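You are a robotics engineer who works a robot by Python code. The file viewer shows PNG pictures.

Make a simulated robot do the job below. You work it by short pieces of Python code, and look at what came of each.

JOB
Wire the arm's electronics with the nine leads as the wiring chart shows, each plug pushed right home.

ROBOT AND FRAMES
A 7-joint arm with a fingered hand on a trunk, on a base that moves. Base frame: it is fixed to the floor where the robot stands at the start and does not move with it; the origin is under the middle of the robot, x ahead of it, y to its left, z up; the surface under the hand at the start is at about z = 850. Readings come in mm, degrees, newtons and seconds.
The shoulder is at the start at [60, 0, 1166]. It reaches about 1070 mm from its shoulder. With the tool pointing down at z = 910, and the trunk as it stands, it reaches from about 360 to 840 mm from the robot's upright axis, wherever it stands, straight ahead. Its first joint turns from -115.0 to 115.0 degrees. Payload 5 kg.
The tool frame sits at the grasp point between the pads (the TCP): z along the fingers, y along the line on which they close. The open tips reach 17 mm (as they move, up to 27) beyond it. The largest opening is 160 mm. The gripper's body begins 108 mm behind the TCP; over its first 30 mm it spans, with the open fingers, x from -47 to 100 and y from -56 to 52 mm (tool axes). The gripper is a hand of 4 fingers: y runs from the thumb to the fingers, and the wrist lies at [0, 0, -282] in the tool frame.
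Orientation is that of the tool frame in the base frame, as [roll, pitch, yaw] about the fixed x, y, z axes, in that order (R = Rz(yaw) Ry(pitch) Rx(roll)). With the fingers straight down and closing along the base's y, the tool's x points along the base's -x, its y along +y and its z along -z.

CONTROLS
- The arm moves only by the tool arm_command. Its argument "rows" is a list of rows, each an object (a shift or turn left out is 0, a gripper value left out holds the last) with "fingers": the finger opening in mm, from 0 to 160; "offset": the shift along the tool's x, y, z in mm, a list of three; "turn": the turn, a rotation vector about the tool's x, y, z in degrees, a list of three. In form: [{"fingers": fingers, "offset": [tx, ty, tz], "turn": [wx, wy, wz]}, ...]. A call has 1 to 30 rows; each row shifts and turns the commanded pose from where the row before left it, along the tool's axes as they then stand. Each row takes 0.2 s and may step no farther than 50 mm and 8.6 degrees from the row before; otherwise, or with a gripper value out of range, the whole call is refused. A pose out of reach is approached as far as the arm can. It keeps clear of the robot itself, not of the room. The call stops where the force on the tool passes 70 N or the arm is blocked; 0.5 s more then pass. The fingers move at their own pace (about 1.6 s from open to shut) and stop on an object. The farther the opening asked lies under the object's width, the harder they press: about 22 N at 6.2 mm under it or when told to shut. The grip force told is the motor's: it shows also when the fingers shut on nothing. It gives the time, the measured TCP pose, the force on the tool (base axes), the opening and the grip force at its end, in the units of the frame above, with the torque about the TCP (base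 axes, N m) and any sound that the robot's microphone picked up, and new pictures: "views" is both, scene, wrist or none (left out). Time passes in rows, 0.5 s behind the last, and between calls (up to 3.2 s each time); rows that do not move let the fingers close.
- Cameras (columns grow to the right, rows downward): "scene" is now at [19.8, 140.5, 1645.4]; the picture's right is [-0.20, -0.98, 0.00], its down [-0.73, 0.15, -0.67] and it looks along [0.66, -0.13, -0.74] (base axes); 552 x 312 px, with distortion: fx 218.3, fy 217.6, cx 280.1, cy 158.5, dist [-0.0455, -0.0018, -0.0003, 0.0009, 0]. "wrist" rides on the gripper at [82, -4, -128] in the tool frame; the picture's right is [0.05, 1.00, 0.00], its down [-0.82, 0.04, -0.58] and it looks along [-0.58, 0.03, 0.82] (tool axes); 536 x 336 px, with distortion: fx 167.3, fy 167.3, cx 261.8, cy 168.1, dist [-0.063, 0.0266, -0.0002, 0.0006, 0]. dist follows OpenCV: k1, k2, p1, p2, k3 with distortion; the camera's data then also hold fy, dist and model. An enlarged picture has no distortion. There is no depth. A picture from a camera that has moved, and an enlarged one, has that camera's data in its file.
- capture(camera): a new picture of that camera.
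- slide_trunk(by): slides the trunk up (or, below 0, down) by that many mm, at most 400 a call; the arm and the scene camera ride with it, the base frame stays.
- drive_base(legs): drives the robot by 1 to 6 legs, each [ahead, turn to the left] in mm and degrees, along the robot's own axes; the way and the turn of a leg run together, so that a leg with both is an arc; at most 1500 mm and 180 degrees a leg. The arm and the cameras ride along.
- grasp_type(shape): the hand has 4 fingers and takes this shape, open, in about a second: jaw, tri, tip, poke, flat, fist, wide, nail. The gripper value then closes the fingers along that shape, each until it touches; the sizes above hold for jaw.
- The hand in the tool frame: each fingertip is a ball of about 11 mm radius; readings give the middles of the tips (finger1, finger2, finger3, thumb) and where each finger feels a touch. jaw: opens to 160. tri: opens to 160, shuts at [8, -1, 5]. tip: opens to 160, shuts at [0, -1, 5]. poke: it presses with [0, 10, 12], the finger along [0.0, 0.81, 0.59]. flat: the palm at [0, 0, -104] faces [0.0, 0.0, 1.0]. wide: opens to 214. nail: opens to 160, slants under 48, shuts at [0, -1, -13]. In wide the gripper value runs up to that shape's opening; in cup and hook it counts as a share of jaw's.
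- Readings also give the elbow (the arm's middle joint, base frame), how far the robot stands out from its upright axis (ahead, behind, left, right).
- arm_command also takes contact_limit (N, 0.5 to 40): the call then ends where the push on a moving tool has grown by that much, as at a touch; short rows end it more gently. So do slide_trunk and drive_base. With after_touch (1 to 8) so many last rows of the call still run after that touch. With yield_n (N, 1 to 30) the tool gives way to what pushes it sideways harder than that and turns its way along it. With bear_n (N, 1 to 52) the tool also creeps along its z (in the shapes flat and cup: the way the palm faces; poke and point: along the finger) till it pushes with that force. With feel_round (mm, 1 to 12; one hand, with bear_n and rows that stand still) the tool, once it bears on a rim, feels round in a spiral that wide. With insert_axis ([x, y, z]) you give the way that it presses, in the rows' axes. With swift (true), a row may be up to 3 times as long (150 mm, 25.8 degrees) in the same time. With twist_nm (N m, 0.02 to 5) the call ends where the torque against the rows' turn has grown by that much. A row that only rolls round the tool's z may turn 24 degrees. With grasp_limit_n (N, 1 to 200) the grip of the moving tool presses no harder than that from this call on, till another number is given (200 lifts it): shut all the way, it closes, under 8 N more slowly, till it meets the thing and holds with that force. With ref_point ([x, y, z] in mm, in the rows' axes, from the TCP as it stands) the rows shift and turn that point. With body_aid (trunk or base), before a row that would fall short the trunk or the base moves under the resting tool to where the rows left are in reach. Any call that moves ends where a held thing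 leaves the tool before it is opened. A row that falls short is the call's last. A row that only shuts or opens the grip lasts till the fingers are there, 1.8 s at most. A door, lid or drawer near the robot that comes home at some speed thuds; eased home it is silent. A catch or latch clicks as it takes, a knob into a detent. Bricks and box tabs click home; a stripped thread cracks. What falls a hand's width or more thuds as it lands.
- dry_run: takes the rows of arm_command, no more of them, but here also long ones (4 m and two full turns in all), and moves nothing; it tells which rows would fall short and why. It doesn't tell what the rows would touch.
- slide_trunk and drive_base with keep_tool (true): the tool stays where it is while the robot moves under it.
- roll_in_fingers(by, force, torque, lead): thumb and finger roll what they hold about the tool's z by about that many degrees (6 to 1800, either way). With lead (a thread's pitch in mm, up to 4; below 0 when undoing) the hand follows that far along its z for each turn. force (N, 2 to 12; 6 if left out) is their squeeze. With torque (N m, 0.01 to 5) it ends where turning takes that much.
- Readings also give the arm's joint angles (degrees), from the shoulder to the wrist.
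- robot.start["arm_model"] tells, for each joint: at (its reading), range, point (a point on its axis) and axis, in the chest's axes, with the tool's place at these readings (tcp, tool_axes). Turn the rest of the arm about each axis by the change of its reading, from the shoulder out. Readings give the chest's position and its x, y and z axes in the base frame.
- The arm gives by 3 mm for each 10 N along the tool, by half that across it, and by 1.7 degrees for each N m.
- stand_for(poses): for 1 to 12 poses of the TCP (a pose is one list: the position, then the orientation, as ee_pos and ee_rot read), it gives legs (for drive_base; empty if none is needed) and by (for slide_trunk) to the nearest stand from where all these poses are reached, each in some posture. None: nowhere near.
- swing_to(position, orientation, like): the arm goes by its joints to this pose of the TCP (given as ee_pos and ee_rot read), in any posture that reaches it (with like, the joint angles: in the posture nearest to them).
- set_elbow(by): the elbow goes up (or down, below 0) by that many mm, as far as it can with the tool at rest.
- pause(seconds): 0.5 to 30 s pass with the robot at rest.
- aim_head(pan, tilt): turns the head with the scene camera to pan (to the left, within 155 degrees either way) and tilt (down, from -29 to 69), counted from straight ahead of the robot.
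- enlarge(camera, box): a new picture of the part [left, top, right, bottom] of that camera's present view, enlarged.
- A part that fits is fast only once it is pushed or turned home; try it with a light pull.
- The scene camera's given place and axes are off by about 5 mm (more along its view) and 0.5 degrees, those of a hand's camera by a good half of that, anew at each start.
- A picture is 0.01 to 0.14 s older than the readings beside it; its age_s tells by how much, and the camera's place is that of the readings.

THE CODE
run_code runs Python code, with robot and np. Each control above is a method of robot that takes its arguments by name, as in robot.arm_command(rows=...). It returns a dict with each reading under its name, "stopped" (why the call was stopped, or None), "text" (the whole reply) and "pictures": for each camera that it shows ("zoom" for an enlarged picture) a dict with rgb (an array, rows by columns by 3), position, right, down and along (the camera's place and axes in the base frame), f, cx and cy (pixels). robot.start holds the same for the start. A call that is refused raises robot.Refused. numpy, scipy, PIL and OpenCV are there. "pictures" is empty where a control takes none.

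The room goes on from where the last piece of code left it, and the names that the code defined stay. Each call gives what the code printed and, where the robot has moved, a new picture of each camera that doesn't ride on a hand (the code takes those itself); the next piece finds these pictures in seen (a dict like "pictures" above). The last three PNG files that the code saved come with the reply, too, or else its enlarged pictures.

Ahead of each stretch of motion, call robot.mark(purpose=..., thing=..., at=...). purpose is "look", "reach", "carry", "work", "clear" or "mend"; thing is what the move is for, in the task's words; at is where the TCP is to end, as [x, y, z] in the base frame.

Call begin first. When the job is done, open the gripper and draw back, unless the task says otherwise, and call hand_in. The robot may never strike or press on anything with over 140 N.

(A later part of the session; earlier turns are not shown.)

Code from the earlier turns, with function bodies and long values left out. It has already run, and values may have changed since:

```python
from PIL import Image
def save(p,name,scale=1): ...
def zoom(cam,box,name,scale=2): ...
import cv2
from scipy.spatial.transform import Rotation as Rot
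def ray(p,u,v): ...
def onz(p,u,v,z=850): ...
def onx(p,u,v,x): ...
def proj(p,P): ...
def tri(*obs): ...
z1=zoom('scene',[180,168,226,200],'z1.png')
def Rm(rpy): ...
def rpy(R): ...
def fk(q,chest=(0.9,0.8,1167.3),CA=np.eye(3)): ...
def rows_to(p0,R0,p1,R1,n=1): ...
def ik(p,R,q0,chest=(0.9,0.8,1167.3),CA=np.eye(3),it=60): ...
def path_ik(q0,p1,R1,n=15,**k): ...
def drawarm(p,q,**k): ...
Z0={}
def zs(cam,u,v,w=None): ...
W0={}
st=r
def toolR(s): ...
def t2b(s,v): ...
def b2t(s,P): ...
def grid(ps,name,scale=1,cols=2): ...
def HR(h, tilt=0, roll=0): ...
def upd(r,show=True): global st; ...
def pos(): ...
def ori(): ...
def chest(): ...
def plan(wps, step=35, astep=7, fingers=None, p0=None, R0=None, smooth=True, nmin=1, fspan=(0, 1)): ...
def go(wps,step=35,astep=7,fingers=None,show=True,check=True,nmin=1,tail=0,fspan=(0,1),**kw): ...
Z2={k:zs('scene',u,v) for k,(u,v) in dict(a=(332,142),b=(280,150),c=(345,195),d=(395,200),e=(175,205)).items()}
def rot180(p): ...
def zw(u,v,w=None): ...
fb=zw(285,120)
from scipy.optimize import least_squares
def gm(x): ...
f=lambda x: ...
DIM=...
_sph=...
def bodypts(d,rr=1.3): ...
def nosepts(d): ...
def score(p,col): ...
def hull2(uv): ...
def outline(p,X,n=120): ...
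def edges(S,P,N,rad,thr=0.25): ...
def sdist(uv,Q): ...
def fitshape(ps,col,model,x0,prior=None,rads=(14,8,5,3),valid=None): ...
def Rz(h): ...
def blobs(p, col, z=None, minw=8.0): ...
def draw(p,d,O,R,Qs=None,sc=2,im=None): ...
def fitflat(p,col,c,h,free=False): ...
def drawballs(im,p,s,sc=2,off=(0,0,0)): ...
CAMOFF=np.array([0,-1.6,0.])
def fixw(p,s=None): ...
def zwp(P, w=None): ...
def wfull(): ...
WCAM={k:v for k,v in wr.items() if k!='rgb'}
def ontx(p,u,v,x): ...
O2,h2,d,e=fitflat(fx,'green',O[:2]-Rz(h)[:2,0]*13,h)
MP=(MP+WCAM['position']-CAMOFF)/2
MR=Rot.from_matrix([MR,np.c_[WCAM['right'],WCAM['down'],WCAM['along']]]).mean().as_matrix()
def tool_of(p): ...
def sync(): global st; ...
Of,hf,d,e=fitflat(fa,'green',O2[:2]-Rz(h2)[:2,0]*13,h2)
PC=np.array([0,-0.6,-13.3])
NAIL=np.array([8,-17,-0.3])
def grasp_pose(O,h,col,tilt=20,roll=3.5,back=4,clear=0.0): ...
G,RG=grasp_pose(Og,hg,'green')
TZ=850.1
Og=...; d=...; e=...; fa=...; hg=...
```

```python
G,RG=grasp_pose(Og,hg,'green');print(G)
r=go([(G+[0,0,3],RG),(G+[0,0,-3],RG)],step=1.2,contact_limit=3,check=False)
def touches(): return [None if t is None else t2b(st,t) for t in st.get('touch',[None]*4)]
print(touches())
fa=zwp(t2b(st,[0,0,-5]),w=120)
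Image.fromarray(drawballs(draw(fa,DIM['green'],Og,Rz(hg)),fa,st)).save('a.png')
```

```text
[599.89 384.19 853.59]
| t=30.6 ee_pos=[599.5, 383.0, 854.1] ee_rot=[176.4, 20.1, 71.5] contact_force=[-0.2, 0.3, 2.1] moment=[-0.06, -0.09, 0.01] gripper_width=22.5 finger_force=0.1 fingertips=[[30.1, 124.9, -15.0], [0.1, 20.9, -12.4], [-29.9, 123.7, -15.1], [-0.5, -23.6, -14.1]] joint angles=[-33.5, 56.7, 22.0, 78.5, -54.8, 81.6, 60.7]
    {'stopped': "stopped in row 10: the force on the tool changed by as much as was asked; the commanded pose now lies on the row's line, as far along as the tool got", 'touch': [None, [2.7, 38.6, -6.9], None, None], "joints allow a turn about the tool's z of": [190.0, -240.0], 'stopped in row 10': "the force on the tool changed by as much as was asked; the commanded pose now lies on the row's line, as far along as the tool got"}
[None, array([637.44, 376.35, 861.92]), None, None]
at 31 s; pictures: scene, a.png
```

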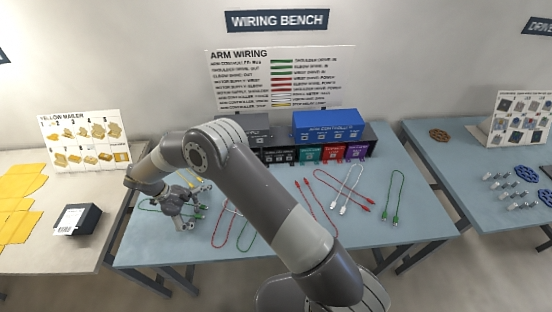

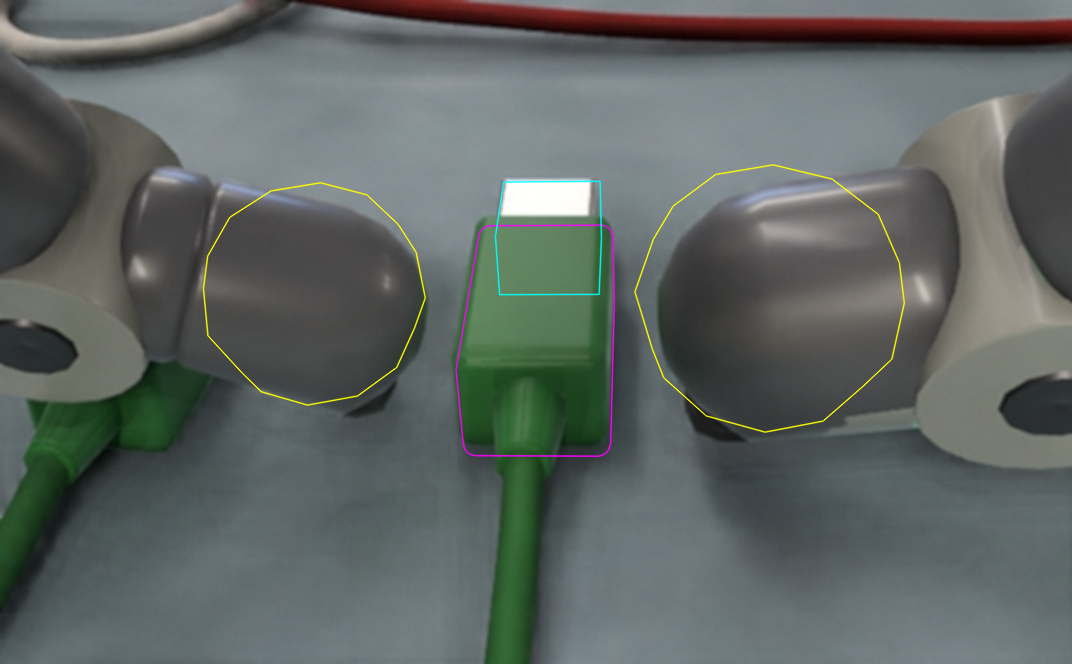

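```python
Og,hg,d,e=fitflat(fa,'green',Og[:2]-Rz(hg)[:2,0]*11,hg,True);print(Og,hg,[round(d[k],2) for k in 'LWH'],e)
print('pinch ahead of rear face',(t2b(st,PC)-Og)@Rz(hg)[:,0]+26.6)
r=upd(robot.arm_command(rows=[dict(fingers=0),dict()],grasp_limit_n=8,bear_n=3))
print(touches())
f1=zwp(t2b(st,[0,0,-5]),w=90)
robot.mark(purpose='carry',thing='first green plug to WRIST DRIVE IN',at=[800,275,890])
r=go([(pos()+[0,0,24],None)],step=8,check=False,tail=1)
f2=zwp(t2b(st,[0,0,-5]),w=90)
grid([f1,f2],'a.png',1.5)
```

```text
[593.14 365.61 855.98] -107.51223175747883 [np.float64(27.0), np.float64(14.89), np.float64(11.76)] 0.03952290096186317
pinch ahead of rear face 3.531311624151069
| t=32.6 ee_pos=[600.8, 383.2, 854.5] ee_rot=[175.7, 19.8, 71.2] contact_force=[1.4, 0.7, 3.8] moment=[-0.01, -0.32, 0.03] gripper_width=10.2 finger_force=4.8 fingertips=[[29.0, 115.8, -7.2], [0.1, 13.7, -11.6], [-30.2, 107.6, -1.5], [0.0, -19.5, -14.1]] joint angles=[-33.6, 56.4, 21.9, 79.0, -55.0, 80.9, 61.5]
    {'mean force': [1.13, 0.18, 3.74], 'touch': [[32.9, 113.5, 2.2], [1.5, 6.6, -9.3], None, [1.2, -10.0, -10.1]], "joints allow a turn about the tool's z of": [190.0, -240.0]}
[array([718.76, 378.  , 849.3 ]), array([607.89, 385.77, 863.18]), None, array([592.02, 390.72, 862.86])]
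| t=34.1 ee_pos=[600.5, 381.7, 878.7] ee_rot=[176.3, 19.9, 71.5] contact_force=[-1.3, 0.5, -0.5] moment=[-0.01, 0.0, 0.01] gripper_width=8.5 finger_force=3.7 fingertips=[[30.2, 105.9, -0.2], [0.5, 13.0, -11.6], [-29.7, 105.2, -1.0], [0.0, -19.5, -14.1]] joint angles=[-33.4, 54.3, 22.0, 79.2, -54.4, 83.1, 59.4]
    {'touch': [None, [0.4, 6.8, -2.7], None, [-3.2, -10.7, -2.0]], "joints allow a turn about the tool's z of": [200.0, -230.0]}
at 34 s; pictures: scene, a.png
```

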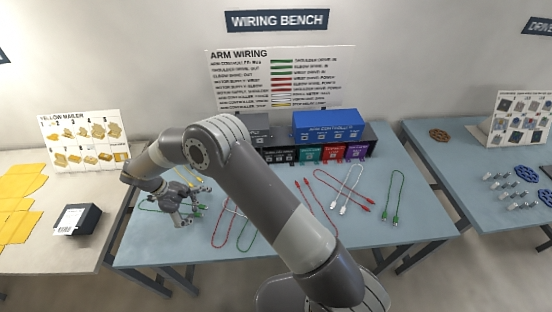

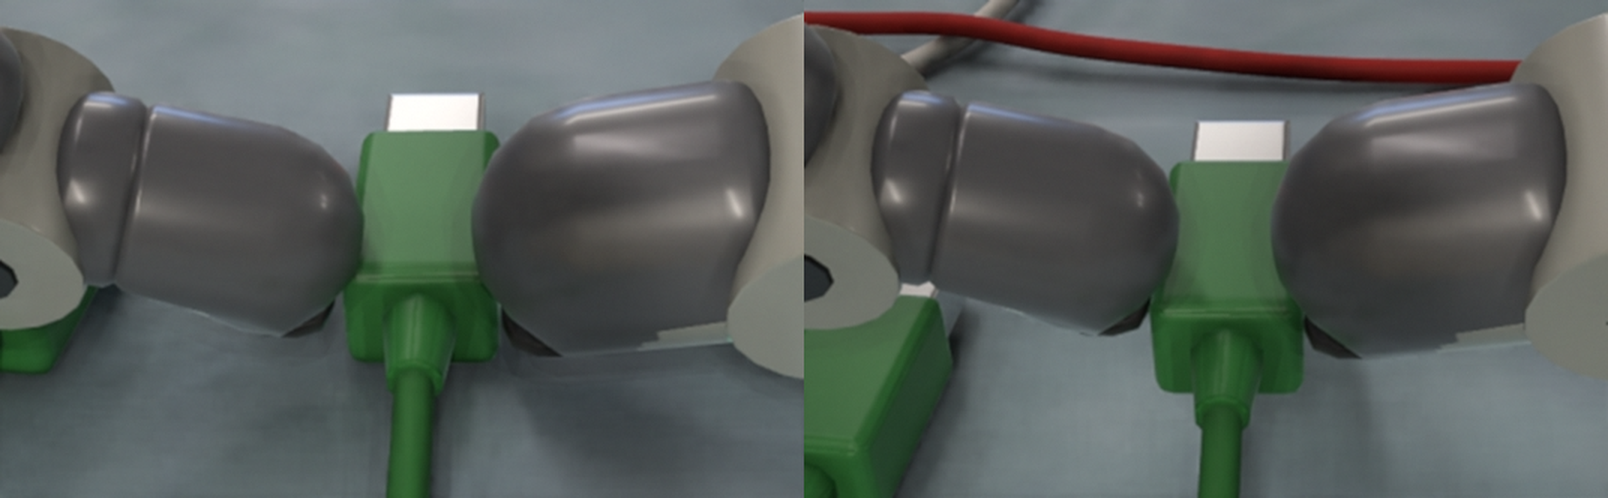

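```python
r=upd(robot.arm_command(rows=[dict(),dict()]))
r=upd(robot.arm_command(rows=[dict(),dict(),dict()],grasp_limit_n=3.5))
f2=zwp(t2b(st,[0,0,-5]),w=90);save(f2,'a.png')
```

```text
| t=34.6 ee_pos=[600.6, 381.8, 878.6] ee_rot=[176.3, 19.9, 71.5] contact_force=[-0.2, 0.1, 0.7] moment=[0.0, -0.05, 0.01] gripper_width=7.9 finger_force=3.9 fingertips=[[30.2, 107.1, -1.5], [0.5, 13.0, -11.6], [-30.4, 107.2, -2.2], [0.0, -19.5, -14.1]] joint angles=[-33.4, 54.3, 22.0, 79.2, -54.4, 83.1, 59.4]
    {'mean force': [-0.08, -0.02, -0.22], 'touch': [None, [0.3, 4.7, -1.7], None, [-1.5, -10.5, -2.0]], "joints allow a turn about the tool's z of": [200.0, -230.0]}
| t=35.3 ee_pos=[600.6, 381.8, 878.6] ee_rot=[176.3, 19.9, 71.5] contact_force=[0.2, 0.0, -0.6] moment=[-0.01, 0.0, 0.01] gripper_width=7.9 finger_force=3.6 fingertips=[[29.0, 109.5, -3.3], [0.5, 13.0, -11.6], [-29.7, 110.1, -4.5], [0.0, -19.5, -14.1]] joint angles=[-33.4, 54.3, 22.0, 79.2, -54.4, 83.1, 59.4]
    {'mean force': [0.09, 0.23, -0.23], 'touch': [None, [0.4, 6.3, -1.8], None, [-2.5, -10.4, -1.4]], "joints allow a turn about the tool's z of": [200.0, -230.0]}
at 35 s; pictures: scene, a.png
```

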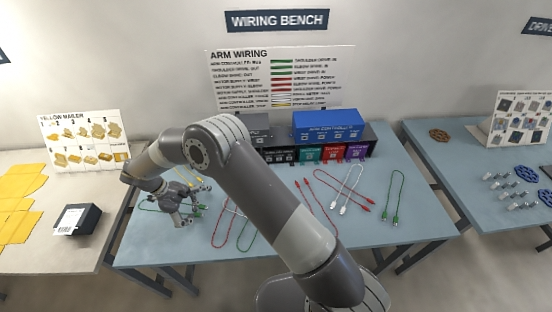

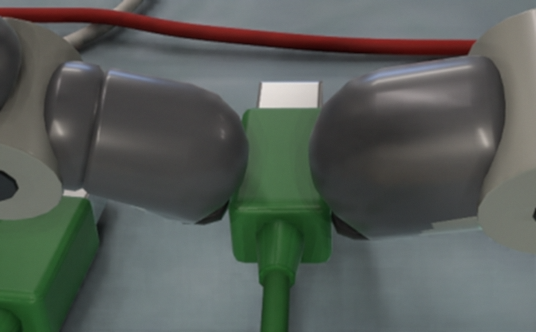

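```python
for c,hh in blobs(z1,'green'):
    O_,h_,d,e=fitflat(z1,'green',c,hh);print('scene0 green',O_,h_)
for c,hh in blobs(Z2['e'],'green'):
    O_,h_,d,e=fitflat(Z2['e'],'green',c,hh);print('scene1 green',O_,h_)
print('scene edge',[onz(Z0['a'],u/2,v/2,850.5) for u,v in[(150,523),(545,497),(690,489),(950,477)]])
print('scene1 edge',[onz(Z2['a'],u/2,v/2,850.5) for u,v in[(270,553),(545,533),(820,516)]])
W0e=fixw(W0['e'],robot.start)
print('wrist edge',[onz(W0e,u/2,v/2,850.3) for u,v in[(100,241),(280,258),(500,281),(700,304)]])
fs=zwp([835,300,878],w=150);fs2=zwp([820,150,878],w=90)
grid([fs,fs2],'a.png',1.5)
```

```text
scene0 green [629.85 350.69 856.1 ] -108.87181691192923
scene0 green [588.7  364.94 856.1 ] -108.77751724435426
scene1 green [631.11 350.87 856.1 ] -109.38876225296096
scene1 green [589.88 365.13 856.1 ] -109.11991222530436
scene edge [array([843.93, 355.87, 850.5 ]), array([825.93, 190.14, 850.5 ]), array([818.3 , 128.62, 850.5 ]), array([803.11,  17.66, 850.5 ])]
scene1 edge [array([ 788.8, -134.8,  850.5]), array([ 776.86, -248.74,  850.5 ]), array([ 763.19, -363.58,  850.5 ])]
wrist edge [array([827.6 , 137.61, 850.3 ]), array([832.72, 203.47, 850.3 ]), array([840.23, 285.22, 850.3 ]), array([848.27, 360.96, 850.3 ])]
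at 35 s; pictures: a.png
```

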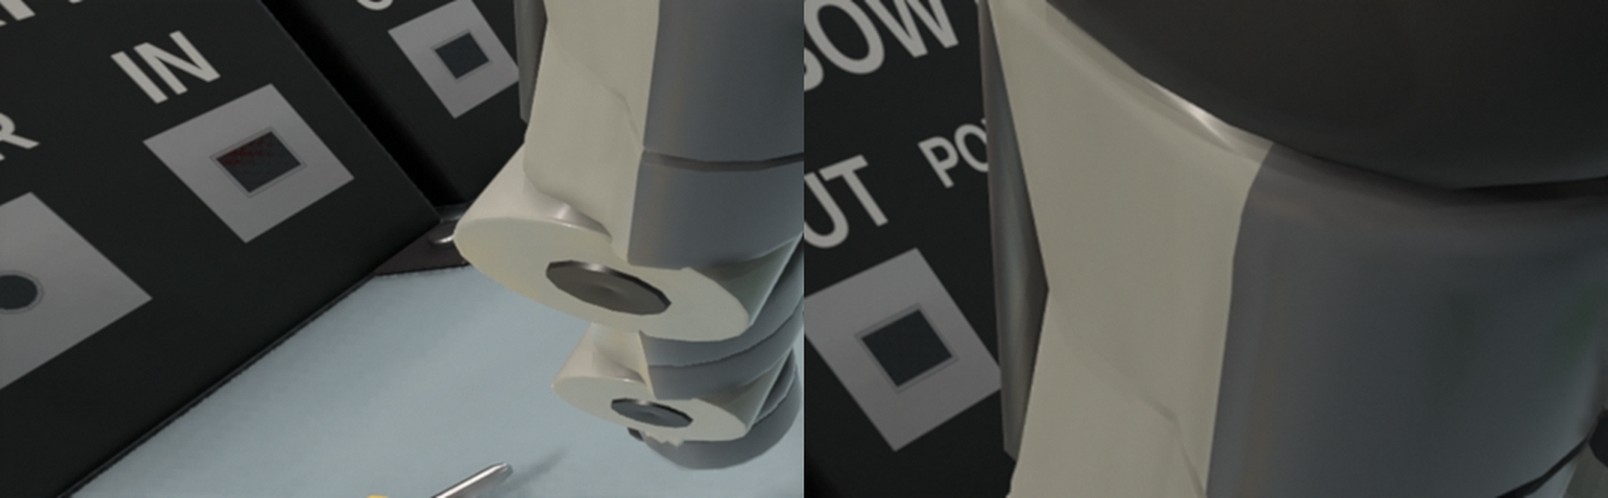

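```python
for n,a_,b_ in[('W_IN',(458,347),(259,162)),('E_OUT',(290,328),(461,55)),('c1',(421,318),(353,178)),('c2',(498,325),(246,242)),('c3',(497,379),(144,141)),('c4',(417,372),(273,84)),('W_PWR',(590,362),(12,291))]:
    print(n,*tri((W0e,a_[0]/2-.25,a_[1]/2-.25),(fs,b_[0]/1.5-.17,b_[1]/1.5-.17)))
print('edge',onz(fs,100/1.5,474/1.5,850.3),onz(fs,360/1.5,287/1.5,850.3))
BH=-6.3;U=Rz(BH)[:,0];V=Rz(BH)[:,1]
def onplane(p,u,v,P0,n=None):
    n=U if n is None else n
    o,d=ray(p,u,v);return o+d*((np.array(P0)-o)@n)/(d@n)
def fixs(p):
    q=dict(p);q['position']=np.array(p['position'])+[7,0,0];return q
za_=fixs(Z0['a']);zb_=fixs(Z0['b']);zc_=fixs(Z2['a'])
S={}
for k,p,uv,base in[('W_OUT',za_,(105,469),(150,523)),('E_OUT',za_,(485,446),(545,497)),('E_PWR',za_,(599,439),(545,497)),('E_IN',za_,(713,433),(690,489)),
  ('S_OUT',zb_,(254,302),(300,355)),('S_PWR',zb_,(367,296),(370,350)),('S_IN',zb_,(479,289),(450,345)),('V_DATA',zc_,(279,496),(270,553)),('LOOP',zc_,(559,478),(545,533)),('F_DATA',zc_,(836,460),(820,516))]:
    S[k]=onplane(p,uv[0]/2,uv[1]/2,onz(p,base[0]/2,base[1]/2,850.5));print(k,S[k],S[k]@U,S[k]@V)
```

```text
W_IN [842.5  270.83 882.16] [0.19, 0.19]
E_OUT [835.85 210.62 882.51] [0.35, 0.35]
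c1 [841.47 256.69 869.4 ] [0.09, 0.09]
c2 [843.58 284.97 869.55] [0.2, 0.2]
c3 [843.5  285.22 895.56] [0.04, 0.04]
c4 [841.35 256.68 895.33] [0.28, 0.28]
W_PWR [846.87 318.7  882.62] [0.09, 0.09]
edge [844.41 335.35 850.3 ] [838.48 278.42 850.3 ]
W_OUT [852.04 365.93 883.81] 806.7360230441468 457.21831716213273
E_OUT [835.17 210.51 882.93] 807.0309736661637 300.88683227614786
E_PWR [829.96 163.29 882.8 ] 807.0309736661637 253.37464822420523
E_IN [823.89 115.88 882.89] 806.203045939168 205.58632619096727
S_OUT [817.25  55.71 883.61] 806.1978990568152 145.05849477321357
S_PWR [812.32   8.42 882.66] 806.487368536989 97.51096508182324
S_IN [807.01 -38.68 882.7 ] 806.3853433420452 50.11026714602821
V_DATA [ 795.77 -135.04  884.84] 805.7855952067094 -46.90216556231638
LOOP [ 783.89 -248.53  883.66] 806.4249307724447 -161.01392016361999
F_DATA [ 770.44 -361.38  884.4 ] 805.4383322031699 -274.65516023749655
at 35 s; pictures: none, as the robot has not moved
```

```python
BH=-6.2;U=Rz(BH)[:,0];V=Rz(BH)[:,1];ZZ=np.array([0,0,1.])
S['W_IN']=np.array([842.5,270.8,882.3]);S['W_PWR']=np.array([847.4,318.5,882.4]);S['E_OUT']=np.array([835.9,210.6,882.4])
def wtool(box_uv=None,w=90,pt=(0,0,-5)):
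    # wrist enlargement expressed in the tool frame (free of arm-pose noise)
    base=dict(WCAM);u=proj(base,np.array(pt,float));p=zw(u[0],u[1],w)
    q=dict(p);q['position']=MP+CAMOFF;q['right']=-MR[:,0];q['down']=-MR[:,1];q['along']=MR[:,2]
    return q,fixw(p)
def inhand(q,col,x0=None,tilt=20,back=4,extra=None):
    d=DIM[col];R0=HR(0,tilt,0).T;O0=PC+R0@np.array([d['L']-back,0,-d['H']/2-5.5]);B=bodypts(d)
    pose=lambda x:(O0+R0@x[:3],R0@Rot.from_euler('xyz',x[3:],degrees=True).as_matrix())
    def model(x):
        O,R=pose(x);return B@R.T+O
    occ=[hull2(proj(q,np.vstack([np.array(st['fingertips'][i])+[0.5,0,1.2]+rad*_sph,np.array(st['fingertips'][i])+[0,sg*22,-4]+rad*_sph]))) for i,rad,sg in((1,11.3,1),(3,12.3,-1))]
    def valid(p,Q,x): return (sdist(occ[0],Q)>2)&(sdist(occ[1],Q)>2)
    sig=np.array([3,3,3,6,6,6.]);x0=np.zeros(6) if x0 is None else x0
    def prior(x):
        r=[x/sig*0.6]
        if extra:
            O,R=pose(x)
            for X,uv,wt in extra: r.append(wt*(proj(q,O+R@np.array(X,float))-uv))
        return np.concatenate(r)
    x,Qs,e=fitshape([q],col,model,x0,prior=prior,rads=(24,14,8,4,3),valid=valid)
    O,R=pose(x);return O,R,x,Qs[0],e
def showfit(q,col,O,R,Q=None,sc=2):
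    im=draw(q,DIM[col],O,R,sc=sc)
    if Q is not None:
        for u in Q: cv2.circle(im,tuple(int(v) for v in np.round((u+.5)*sc-.5)),1,(255,255,0),-1)
    return im
q,qb=wtool()
Oh,Rh,x,Q,e=inhand(q,'green');print(Oh,x,e)
Image.fromarray(showfit(q,'green',Oh,Rh,Q)).save('a.png')
```

```text
[-17.26   2.96  11.01] [ 1.94  3.56 -5.44 -6.66 -8.51 14.38] 0.7166286326695968
at 35 s; pictures: a.png
```

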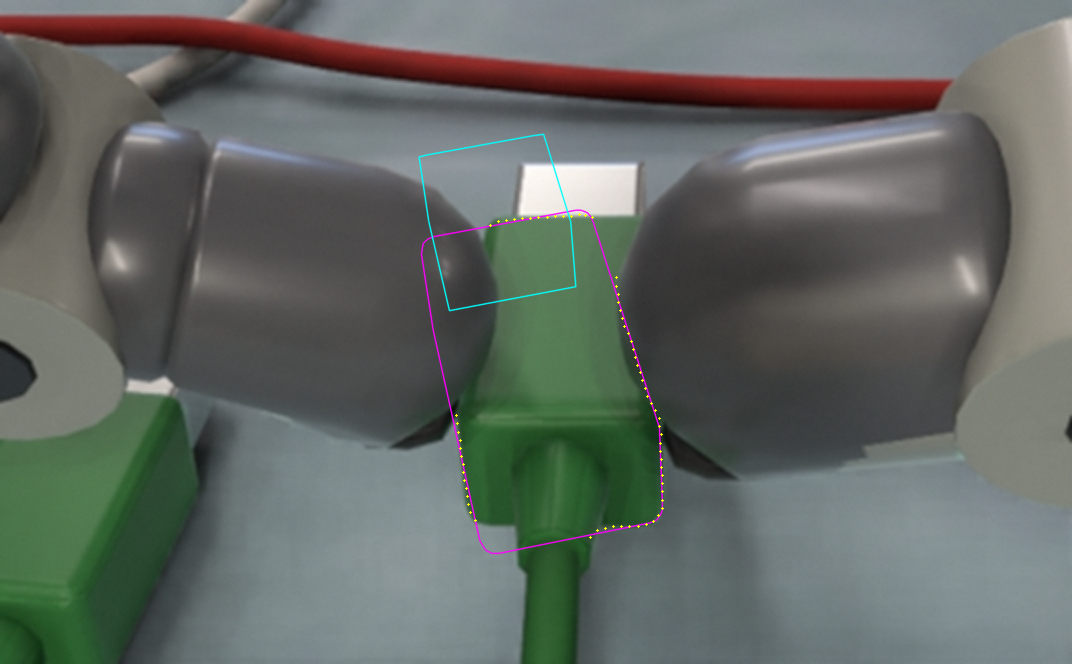

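```python
def ray_in(p,u,v,O,R):
    o,d=ray(p,u,v);return (o-O)@R,d@R
def tri_rays(rs):
    A=np.zeros((3,3));b=np.zeros(3)
    for o,d in rs: M=np.eye(3)-np.outer(d,d);A+=M;b+=M@o
    return np.linalg.solve(A,b)
DIM['green'].update(L=26.8,H=11.8,W=15.0)
Oa,ha,_,_=fitflat(fb,'green',[602,375],-108)
Ob,hb,_,_=fitflat(fa,'green',Og[:2]-Rz(hg)[:2,0]*13,hg)
for a_,b_ in[((715,239),(507,181)),((791,245),(590,180))]:
    print(tri_rays([ray_in(fb,a_[0]/2-.25,a_[1]/2-.25,Oa,Rz(ha)),ray_in(fa,b_[0]/2-.25,b_[1]/2-.25,Ob,Rz(hb))]))
def inhand(q,col,x0=None,tilt=20,back=4,extra=None,rads=(10,6,4,3)):
    d=DIM[col];R0=HR(0,tilt,0).T;O0=PC+R0@np.array([d['L']-back,-1.0,-d['H']/2-5.0]);B=bodypts(d)
    pose=lambda x:(O0+R0@x[:3],R0@Rot.from_euler('xyz',x[3:],degrees=True).as_matrix())
    def model(x):
        O,R=pose(x);return B@R.T+O
    occ=[hull2(proj(q,np.vstack([np.array(st['fingertips'][i])+[0.5,0,1.2]+rad*_sph,np.array(st['fingertips'][i])+[0,sg*22,-4]+rad*_sph]))) for i,rad,sg in((1,12,1),(3,13.5,-1))]
    def valid(p,Q,x): return (sdist(occ[0],Q)>3)&(sdist(occ[1],Q)>3)
    sig=np.array([2,2,3,5,5,5.]);x0=np.zeros(6) if x0 is None else np.array(x0,float)
    def prior(x):
        r=[x/sig*0.6]
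        if extra:
            O,R=pose(x)
            for X,uv,wt in extra: r.append(wt*(proj(q,O+R@np.array(X,float))-uv))
        return np.concatenate(r)
    if extra: x0=least_squares(prior,x0).x
    x,Qs,e=fitshape([q],col,model,x0,prior=prior,rads=rads,valid=valid)
    O,R=pose(x);return O,R,x,Qs[0],e
```

```text
[10.94  4.84  3.64]
[12.7  -5.27  2.55]
at 35 s; pictures: none, as the robot has not moved
```

```python
DIM['green'].update(n=12,nw=11.4,nh=7.8)
NE={'green':(10.7,5.0,3.8)}
def nosecorners(col,l,r,sc=2):
    x,y,z=NE[col];f=lambda u:(np.array(u,float)+.5)/sc-.5
    return [((x,y,z),f(l),2.0),((x,-y,z),f(r),2.0)]
Oh,Rh,x,Q,e=inhand(q,'green',extra=nosecorners('green',(524,164),(638,163)));print(Oh,x,e)
im1=showfit(q,'green',Oh,Rh,Q,sc=1)
O_,R_,x_,Q,e=inhand(q,'green',x0=[0,0,-1,0,0,0]);print(O_,x_,e)
im2=showfit(q,'green',O_,R_,Q,sc=1)
def hand_for(Oh,Rh,col,sock,gap,psi=6,dv=0,dz=0,pitch=0):
    # TCP pose that puts the nose tip 'gap' mm before the socket's mouth, plug level and yawed by psi
    Rp=Rz(BH+psi)@Rot.from_euler('y',pitch,degrees=True).as_matrix();R=Rp@Rh.T;tip=Oh+Rh[:,0]*DIM[col]['n']
    return np.array(sock)-U*gap+V*dv+ZZ*dz-R@tip,R
P1,R1=hand_for(Oh,Rh,'green',S['W_IN'],25);print(P1,rpy(R1))
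Fm=np.array(st['fingertips'][2]);print('F- gap to face',(S['W_IN']-(P1+R1@Fm))@U-11,'F+ height',(P1+R1@np.array(st['fingertips'][0]))[2]-11-TZ)
grid([im1,im2],'a.png',1.5)
qq,e=path_ik(st['joint angles'],P1,R1,**chest());print(qq,e)
```

```text
[-15.94  -2.98   8.87] [-0.24 -1.38 -4.48 -3.63 -0.77 -0.47] 0.07497639908538645
[-15.94  -2.47   8.08] [-0.51 -0.87 -3.74 -4.11 -1.72  0.7 ] 0.16994898955617543
[787.66 276.23 885.6 ] [176.15  19.22 179.  ]
F- gap to face 29.996065993325672 F+ height 25.007397364786584
[ -0.86  49.32  35.2   95.23 -69.81  40.29 -30.37] 0.016623880539260838
at 35 s; pictures: a.png
```

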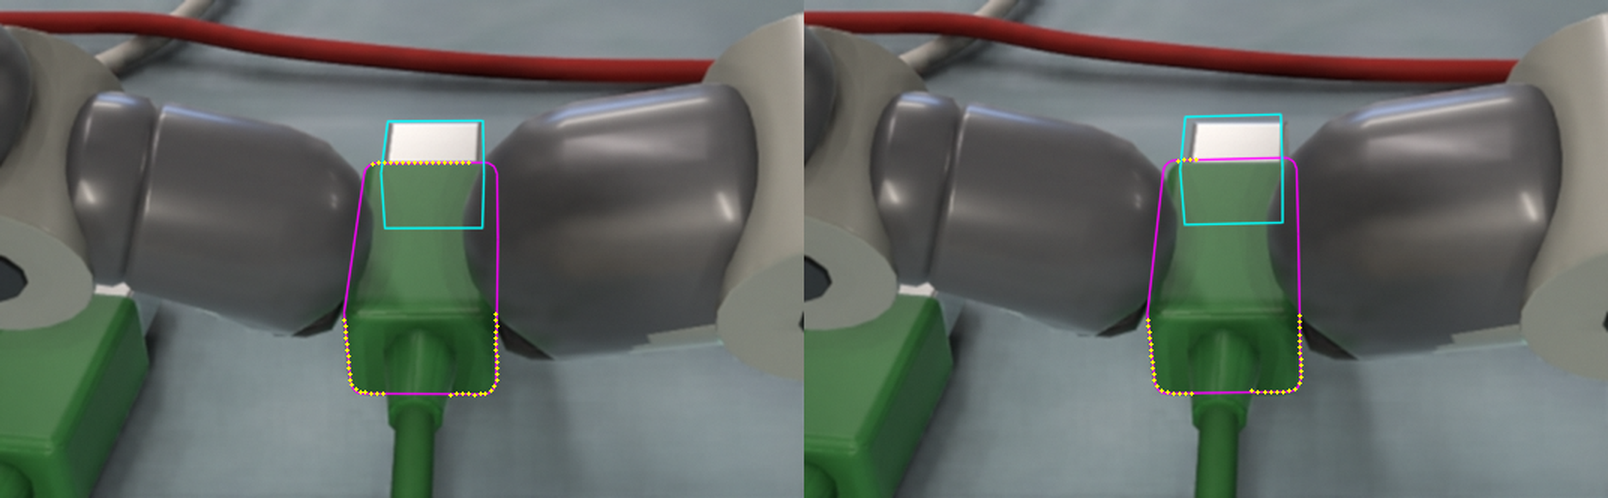

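```python
def slerpR(Ra,Rb,t): return Ra@Rot.from_rotvec(Rot.from_matrix(Ra.T@Rb).as_rotvec()*t).as_matrix()
p0,R0=pos(),ori()
r=go([(p0*0.75+P1*0.25+[0,0,35],slerpR(R0,R1,0.3)),(P1-U*45+[0,15,22],slerpR(R0,R1,0.85)),(P1,R1)],step=25,astep=7,tail=2)
q,qb=wtool(w=90,pt=(-8,0,-5))
O_,R_,x_,Q,e=inhand(q,'green',x0=x);print(O_,x_,e)
im=showfit(q,'green',O_,R_,Q)
def plate(c,w=28.4,h=26.2): return np.array([c+V*a*w/2+ZZ*b*h/2 for a,b in((1,1),(-1,1),(-1,-1),(1,-1))])
def drawpoly(im,p,X,sc=2,c=(255,128,0)):
    cv2.polylines(im,[np.round(((proj(p,X)+.5)*sc-.5)*16).astype(np.int32)],True,c,1,cv2.LINE_AA,4);return im
drawpoly(im,qb,plate(S['W_IN']));drawpoly(im,qb,plate(S['W_IN'],12.4,9.4))
Image.fromarray(im).save('a.png');wf=wfull();save(wf,'b.png',1.5)
```

```text
| t=39.4 ee_pos=[787.3, 276.2, 885.2] ee_rot=[176.1, 19.1, 178.9] contact_force=[-0.9, -0.4, -1.0] moment=[0.0, 0.01, 0.01] gripper_width=7.8 finger_force=2.9 fingertips=[[30.3, 109.0, -2.8], [0.5, 13.0, -11.6], [-29.6, 108.3, -2.7], [0.0, -19.5, -14.1]] joint angles=[-0.7, 49.2, 35.3, 95.4, -69.8, 40.4, -30.2]
    {'mean force': [0.21, 0.14, -0.15], 'touch': [None, [0.3, 5.8, -1.9], None, [-1.9, -10.5, -2.3]], "joints allow a turn about the tool's z of": [300.0, -140.0]}
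[-16.65  -2.75   9.19] [ 0.54 -1.15 -4.54 -4.21 -2.53  0.12] 0.052435878281073656
at 40 s; pictures: scene, a.png, b.png
```

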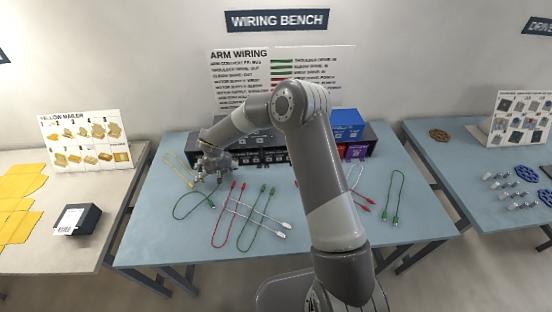

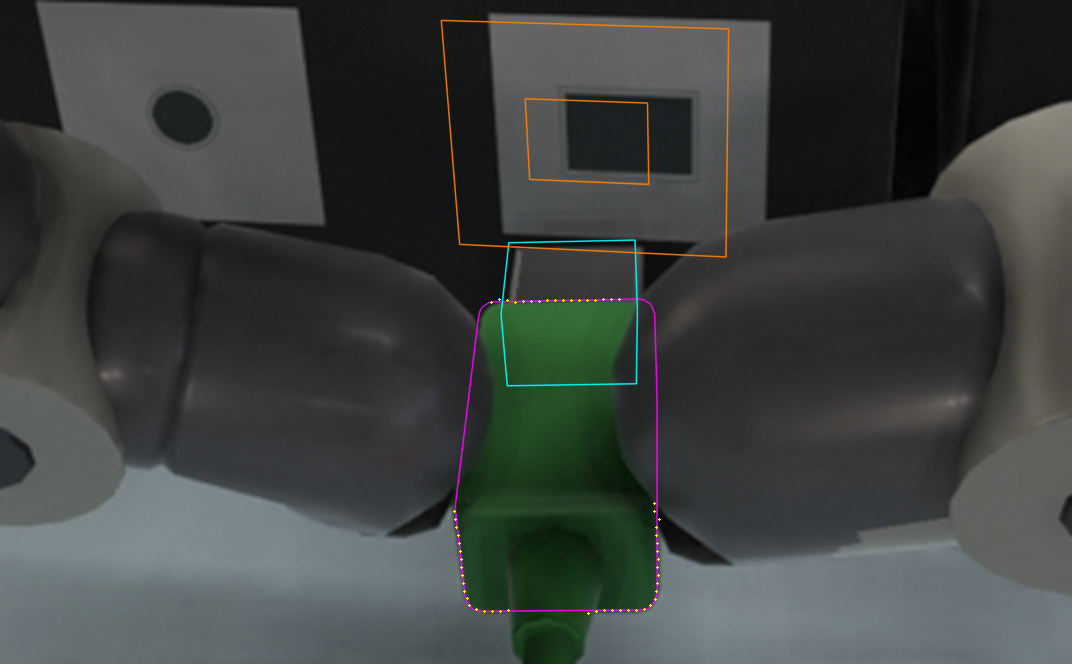

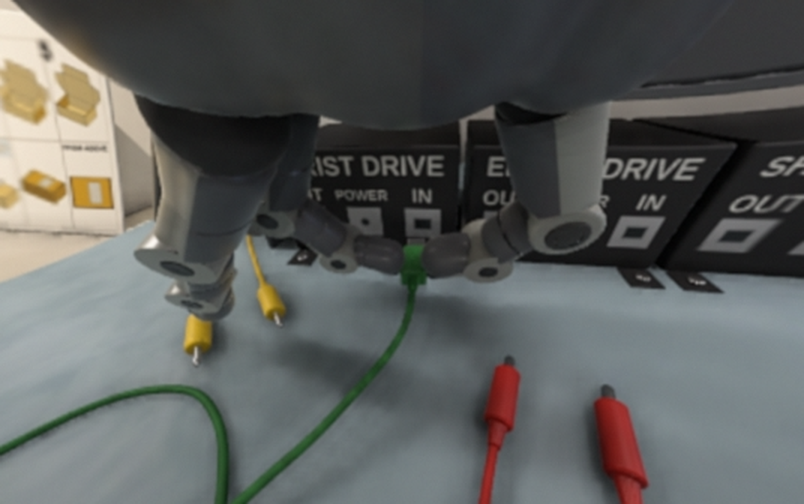

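```python
def adj(p,x,flip):
    # apply mount correction x=(dt,dr) in the tool frame to an already fixw-ed picture
    C=np.c_[p['right'],p['down'],p['along']];Rt=(C@np.diag([-1,-1,1.]) if flip else C)@MR.T
    q=dict(p);q['position']=p['position']+Rt@x[:3];D=Rt@Rot.from_rotvec(x[3:6],degrees=True).as_matrix()@Rt.T
    for k in('right','down','along'):q[k]=D@p[k]
    return q
h2_=lambda u,s:(np.array(u,float)+.5)/s-.5
views=[(W0e,False,2,dict(c=(458,347),BR=(421,318),BL=(498,325),TL=(497,379),TR=(417,372),P=(590,362))),
       (fs,True,1.5,dict(c=(259,162),BR=(353,178),BL=(246,242),TL=(144,141),TR=(273,84),P=(12,291))),
       (qb,True,2,dict(c=(630,134),TL=(488,13),TR=(770,22),BL=(501,234),P=(183,117)))]
def res(x):
    c=x[6:9];w,h,dp=x[9:12];X=dict(zip(['TL','TR','BR','BL'],plate(c,w,h)));X['c']=c;X['P']=c+V*dp;r=[x[:3]/2.5,x[3:6]/0.3]
    for i,(p,fl,s,ob) in enumerate(views):
        pp=adj(p,x,fl);pp['position']=pp['position']+x[12+3*i:15+3*i];r.append(x[12+3*i:15+3*i]/0.6)
        for k,u in ob.items(): r.append((proj(pp,X[k])-h2_(u,s))/0.7)
    # ball constraint: lateral image place of the pinch stays as calibrated
    qq=adj(q,x,True);r.append([(proj(qq,PC)-proj(q,PC))[0]/3])
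    r.append([(x[8]-882.5)/0.8])
    return np.concatenate(r)
s=least_squares(res,np.r_[np.zeros(6),S['W_IN'],28.4,26.2,48,np.zeros(9)]);print(s.x,np.abs(s.fun).max(),s.cost)
print(onplane(qb,*h2_((630,134),2),S['W_IN']),onplane(qb,*h2_((183,117),2),S['W_IN']))
```

```text
[  0.93   0.94  -1.97   0.23  -0.12   0.35 845.87 266.16 882.32  28.53  26.22  48.42   0.02  -0.23   0.01   0.06   0.01   0.21  -0.08   0.22  -0.12] 1.1743281992368466 5.655094963333983
[842.02 266.39 883.35] [847.11 313.26 883.35]
at 40 s; pictures: none, as the robot has not moved
```

```python
DX=s.x[:6].copy();S['W_IN']=s.x[6:9].copy()
CAMT=CAMOFF+DX[:3];CAMR=Rot.from_rotvec(DX[3:6],degrees=True).as_matrix()
def fixw(p,s=None,flip=True):
    C=np.c_[p['right'],p['down'],p['along']];Rt=(C@np.diag([-1,-1,1.]) if flip else C)@MR.T
    q=dict(p);q['position']=np.array(p['position'])+Rt@CAMT;D=Rt@CAMR@Rt.T
    for k in('right','down','along'):q[k]=D@np.array(p[k])
    return q
def astool(p):
    q=dict(p);M=CAMR@MR;q['position']=MP+CAMT;q['right']=-M[:,0];q['down']=-M[:,1];q['along']=M[:,2];return q
def wtool(w=90,pt=(-8,0,-5)):
    u=proj(WCAM,np.array(pt,float));p=zw(u[0],u[1],w);return astool(p),fixw(p)
q=astool(q)
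Oh,Rh,x,Q,e=inhand(q,'green',x0=x,extra=nosecorners('green',(521,249),(637,248)));print(Oh,x,e)
P2,R2=hand_for(Oh,Rh,'green',S['W_IN'],5);print(P2,rpy(R2))
robot.mark(purpose='work',thing='green plug into WRIST DRIVE IN',at=[float(v) for v in P2+U*12])
r=go([(P2,R2)],step=6,tail=2,check=False)
q,qb=wtool()
O_,R_,x_,Q,e=inhand(q,'green',x0=x);print(O_,x_,e)
im=showfit(q,'green',Oh,Rh,Q)
drawpoly(im,qb,plate(S['W_IN']));drawpoly(im,qb,plate(S['W_IN'],12.4,9.0))
Image.fromarray(im).save('a.png')
def tipinfo(sock,col):
    tip=t2b(st,Oh+Rh[:,0]*DIM[col]['n'])-sock;Fm=t2b(st,st['fingertips'][2])-sock
    print('tip u,v,z',np.round([tip@U,tip@V,tip[2]],1),'F- gap',round(-Fm@U-11,1),'F',np.round([np.dot(st['contact_force'],U),np.dot(st['contact_force'],V),st['contact_force'][2]],1))
tipinfo(S['W_IN'],'green')
```

```text
[-16.19  -3.29   7.29] [-0.55 -1.69 -2.91 -4.47 -2.66 -1.07] 0.02888540947762408
[811.23 269.59 884.68] [175.27  17.37 179.45]
| t=41.8 ee_pos=[810.4, 269.3, 882.9] ee_rot=[175.5, 17.4, 179.5] contact_force=[-1.5, -0.4, -0.3] moment=[0.01, 0.01, -0.04] gripper_width=7.8 finger_force=3.0 fingertips=[[30.2, 110.1, -3.9], [0.5, 12.7, -11.0], [-29.8, 110.6, -3.7], [0.6, -17.9, -14.1]] joint angles=[1.5, 52.6, 37.3, 89.8, -66.7, 43.6, -39.3]
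    {'mean force': [-0.83, -0.1, -0.57], 'touch': [None, [0.0, 6.0, -2.0], None, [-0.4, -10.3, -2.3]], "joints allow a turn about the tool's z of": [300.0, -130.0]}
[-13.64  -3.02   5.89] [-3.42 -1.42 -2.47 -2.74 -2.87 -0.88] 0.03008482171979665
tip u,v,z [-5.8 -0.4 -1.8] F- gap 10.9 F [-1.4 -0.6 -0.3]
at 42 s; pictures: scene, a.png
```

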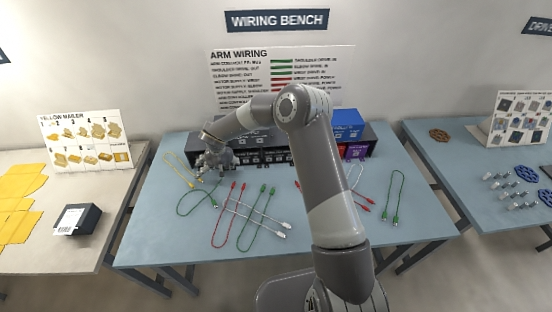

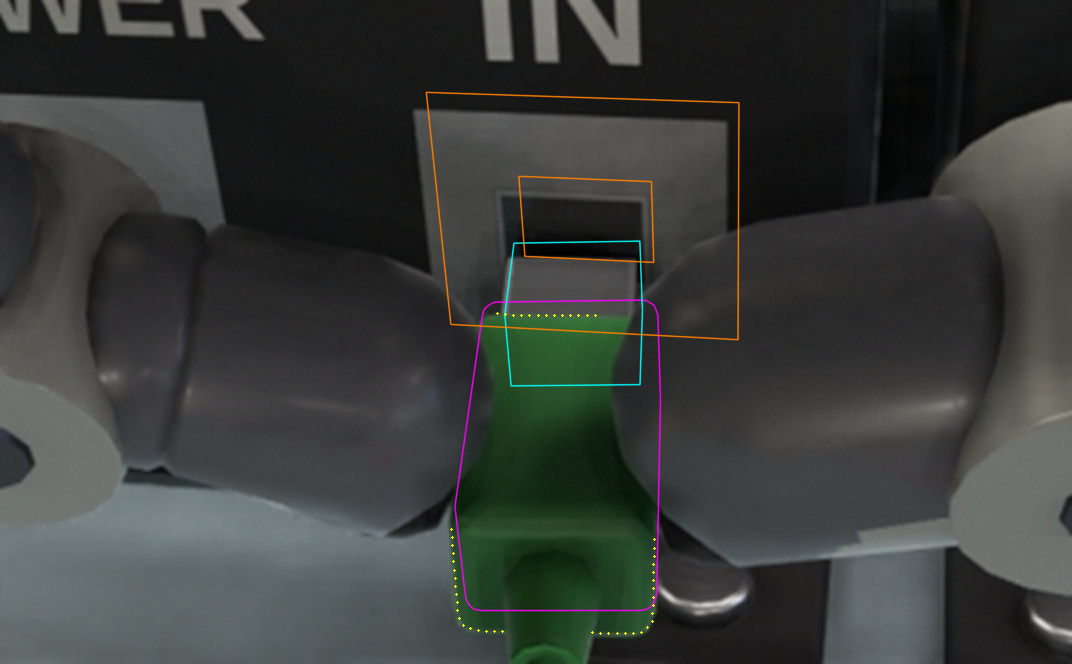

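```python
def sockfit(p,S0,obs,sc=2,w=28.5,h=26.2,sd=1.5):
    def f(c):
        X=dict(zip(['TL','TR','BR','BL'],plate(c,w,h)));X['c']=c
        return np.concatenate([(proj(p,X[k])-h2_(u,sc))/0.7 for k,u in obs.items()]+[[(c-S0)@U/sd]])
    s=least_squares(f,S0);return s.x,np.abs(s.fun).max()
Sn,e=sockfit(qb,S['W_IN'],dict(TL=(414,110),TR=(727,123)));print(Sn,e)
Oh,Rh,x,Q,e=inhand(q,'green',x0=x_,extra=nosecorners('green',(513,259),(632,260)));print(Oh,x,e)
tipinfo(Sn,'green')
wf=wfull();save(wf,'a.png',1.5)
```

```text
[845.22 267.26 880.71] 0.778944639351116
[-13.13  -3.15   5.42] [-4.05 -1.55 -2.2  -2.5  -1.94 -1.13] 0.11734096735655442
tip u,v,z [-8.5 -1.8  0.6] F- gap 10.1 F [-1.4 -0.6 -0.3]
at 42 s; pictures: a.png
```

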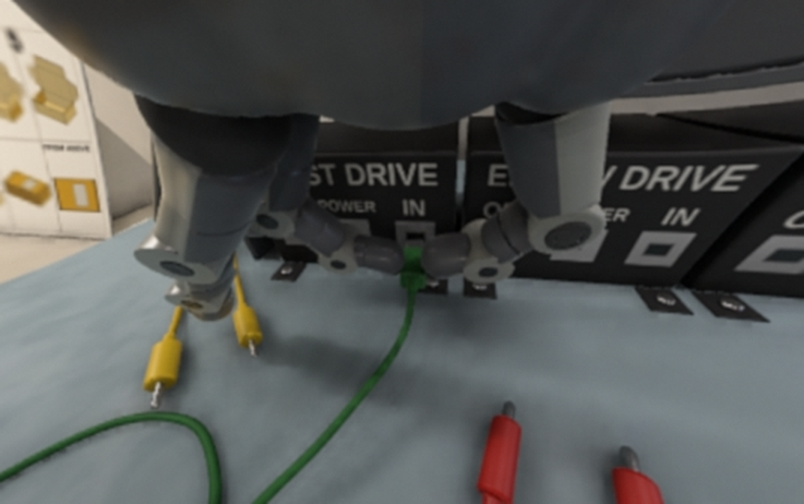

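```python
def tool_of_fixed(p):
    C=np.c_[p['right'],p['down'],p['along']]@np.diag([-1,-1,1.]);R=Rot.from_matrix(C@(CAMR@MR).T).as_matrix()
    return p['position']-R@(MP+CAMT),R
def setpose(p):
    global st
    t,R=tool_of_fixed(p);st=dict(st);st['ee_pos']=list(t);st['ee_rot']=list(rpy(R))
def wtool(w=90,pt=(-8,0,-5)):
    u=proj(WCAM,np.array(pt,float));p=zw(u[0],u[1],w);pb=fixw(p);setpose(pb);return astool(p),pb
setpose(qb);tipinfo(Sn,'green')
Pa,Ra=hand_for(Oh,Rh,'green',Sn,2,psi=6.5,dz=0.9,dv=-0.2)
Pb,Rb=hand_for(Oh,Rh,'green',Sn,-6,psi=9.5,dz=0.9,dv=0.8)
print(pos(),Pa,Pb)
r=go([(Pa,Ra),(Pb,Rb)],step=1.6,astep=0.7,contact_limit=2.5,check=False)
q,qb=wtool();tipinfo(Sn,'green')
im=showfit(q,'green',Oh,Rh)
drawpoly(im,qb,plate(Sn));drawpoly(im,qb,plate(Sn,12.4,9.0))
Image.fromarray(im).save('a.png')
```

```text
tip u,v,z [-8.6 -1.5  0.6] F- gap 10.4 F [-1.4 -0.6 -0.3]
[810.27 269.58 882.87] [816.97 269.95 882.82] [824.93 268.7  882.82]
| t=44.4 ee_pos=[824.1, 267.9, 885.7] ee_rot=[177.1, 17.9, -176.9] contact_force=[-0.9, -0.7, 0.4] moment=[-0.02, 0.01, 0.01] gripper_width=7.7 finger_force=2.6 fingertips=[[30.2, 110.1, -3.9], [0.5, 12.7, -11.0], [-29.8, 110.6, -3.7], [0.6, -17.9, -14.1]] joint angles=[1.2, 53.8, 37.3, 87.1, -66.9, 45.1, -44.5]
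    {'touch': [None, [2.9, 6.5, -1.8], None, [-0.5, -10.0, -2.1]], "joints allow a turn about the tool's z of": [310.0, -130.0]}
tip u,v,z [6.1 0.7 2.5] F- gap 2.0 F [-0.8 -0.8  0.4]
at 44 s; pictures: scene, a.png
```

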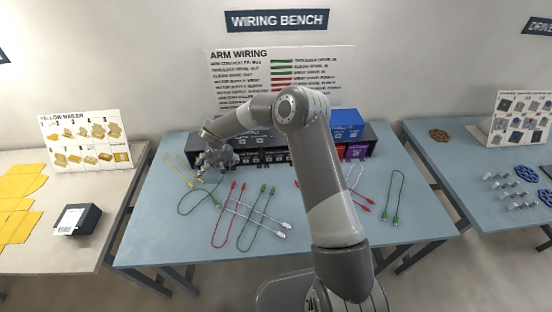

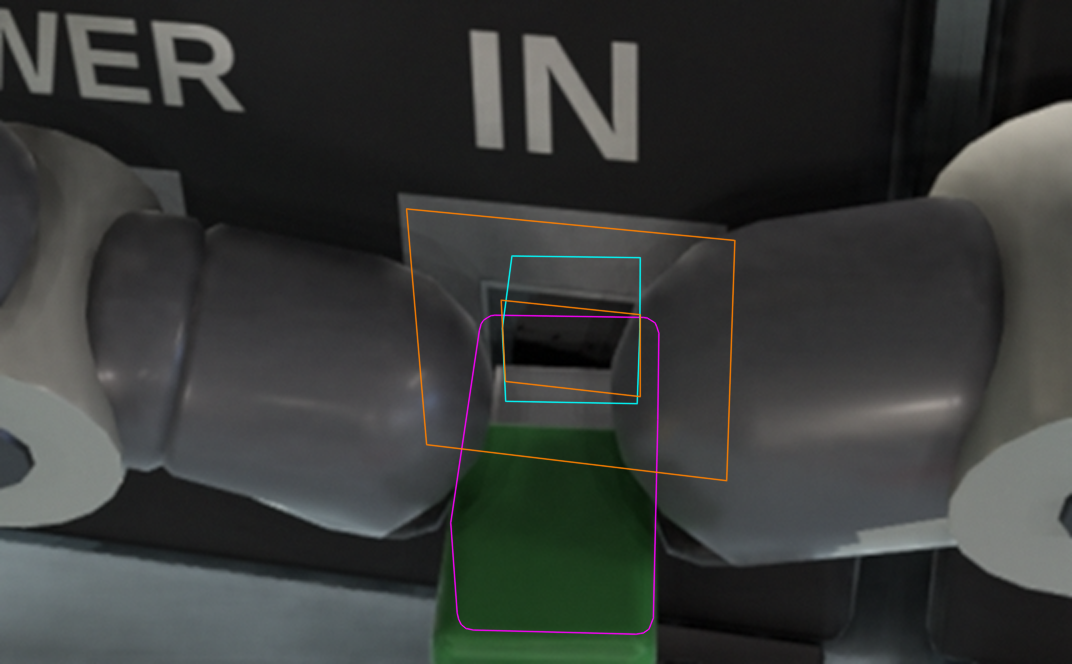

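```python
q2,qb2=wtool(w=130,pt=(0,0,-3))
save(q2,'a.png',2)
scn=robot.capture(camera='scene')['pictures']['scene']
a=zs('scene',*proj(scn,[800,275,885]),w=60);b=zs('scene',205,190,w=110)
grid([a,b,wfull()],'b.png',1.4)
```

```text
at 44 s; pictures: a.png, b.png
```

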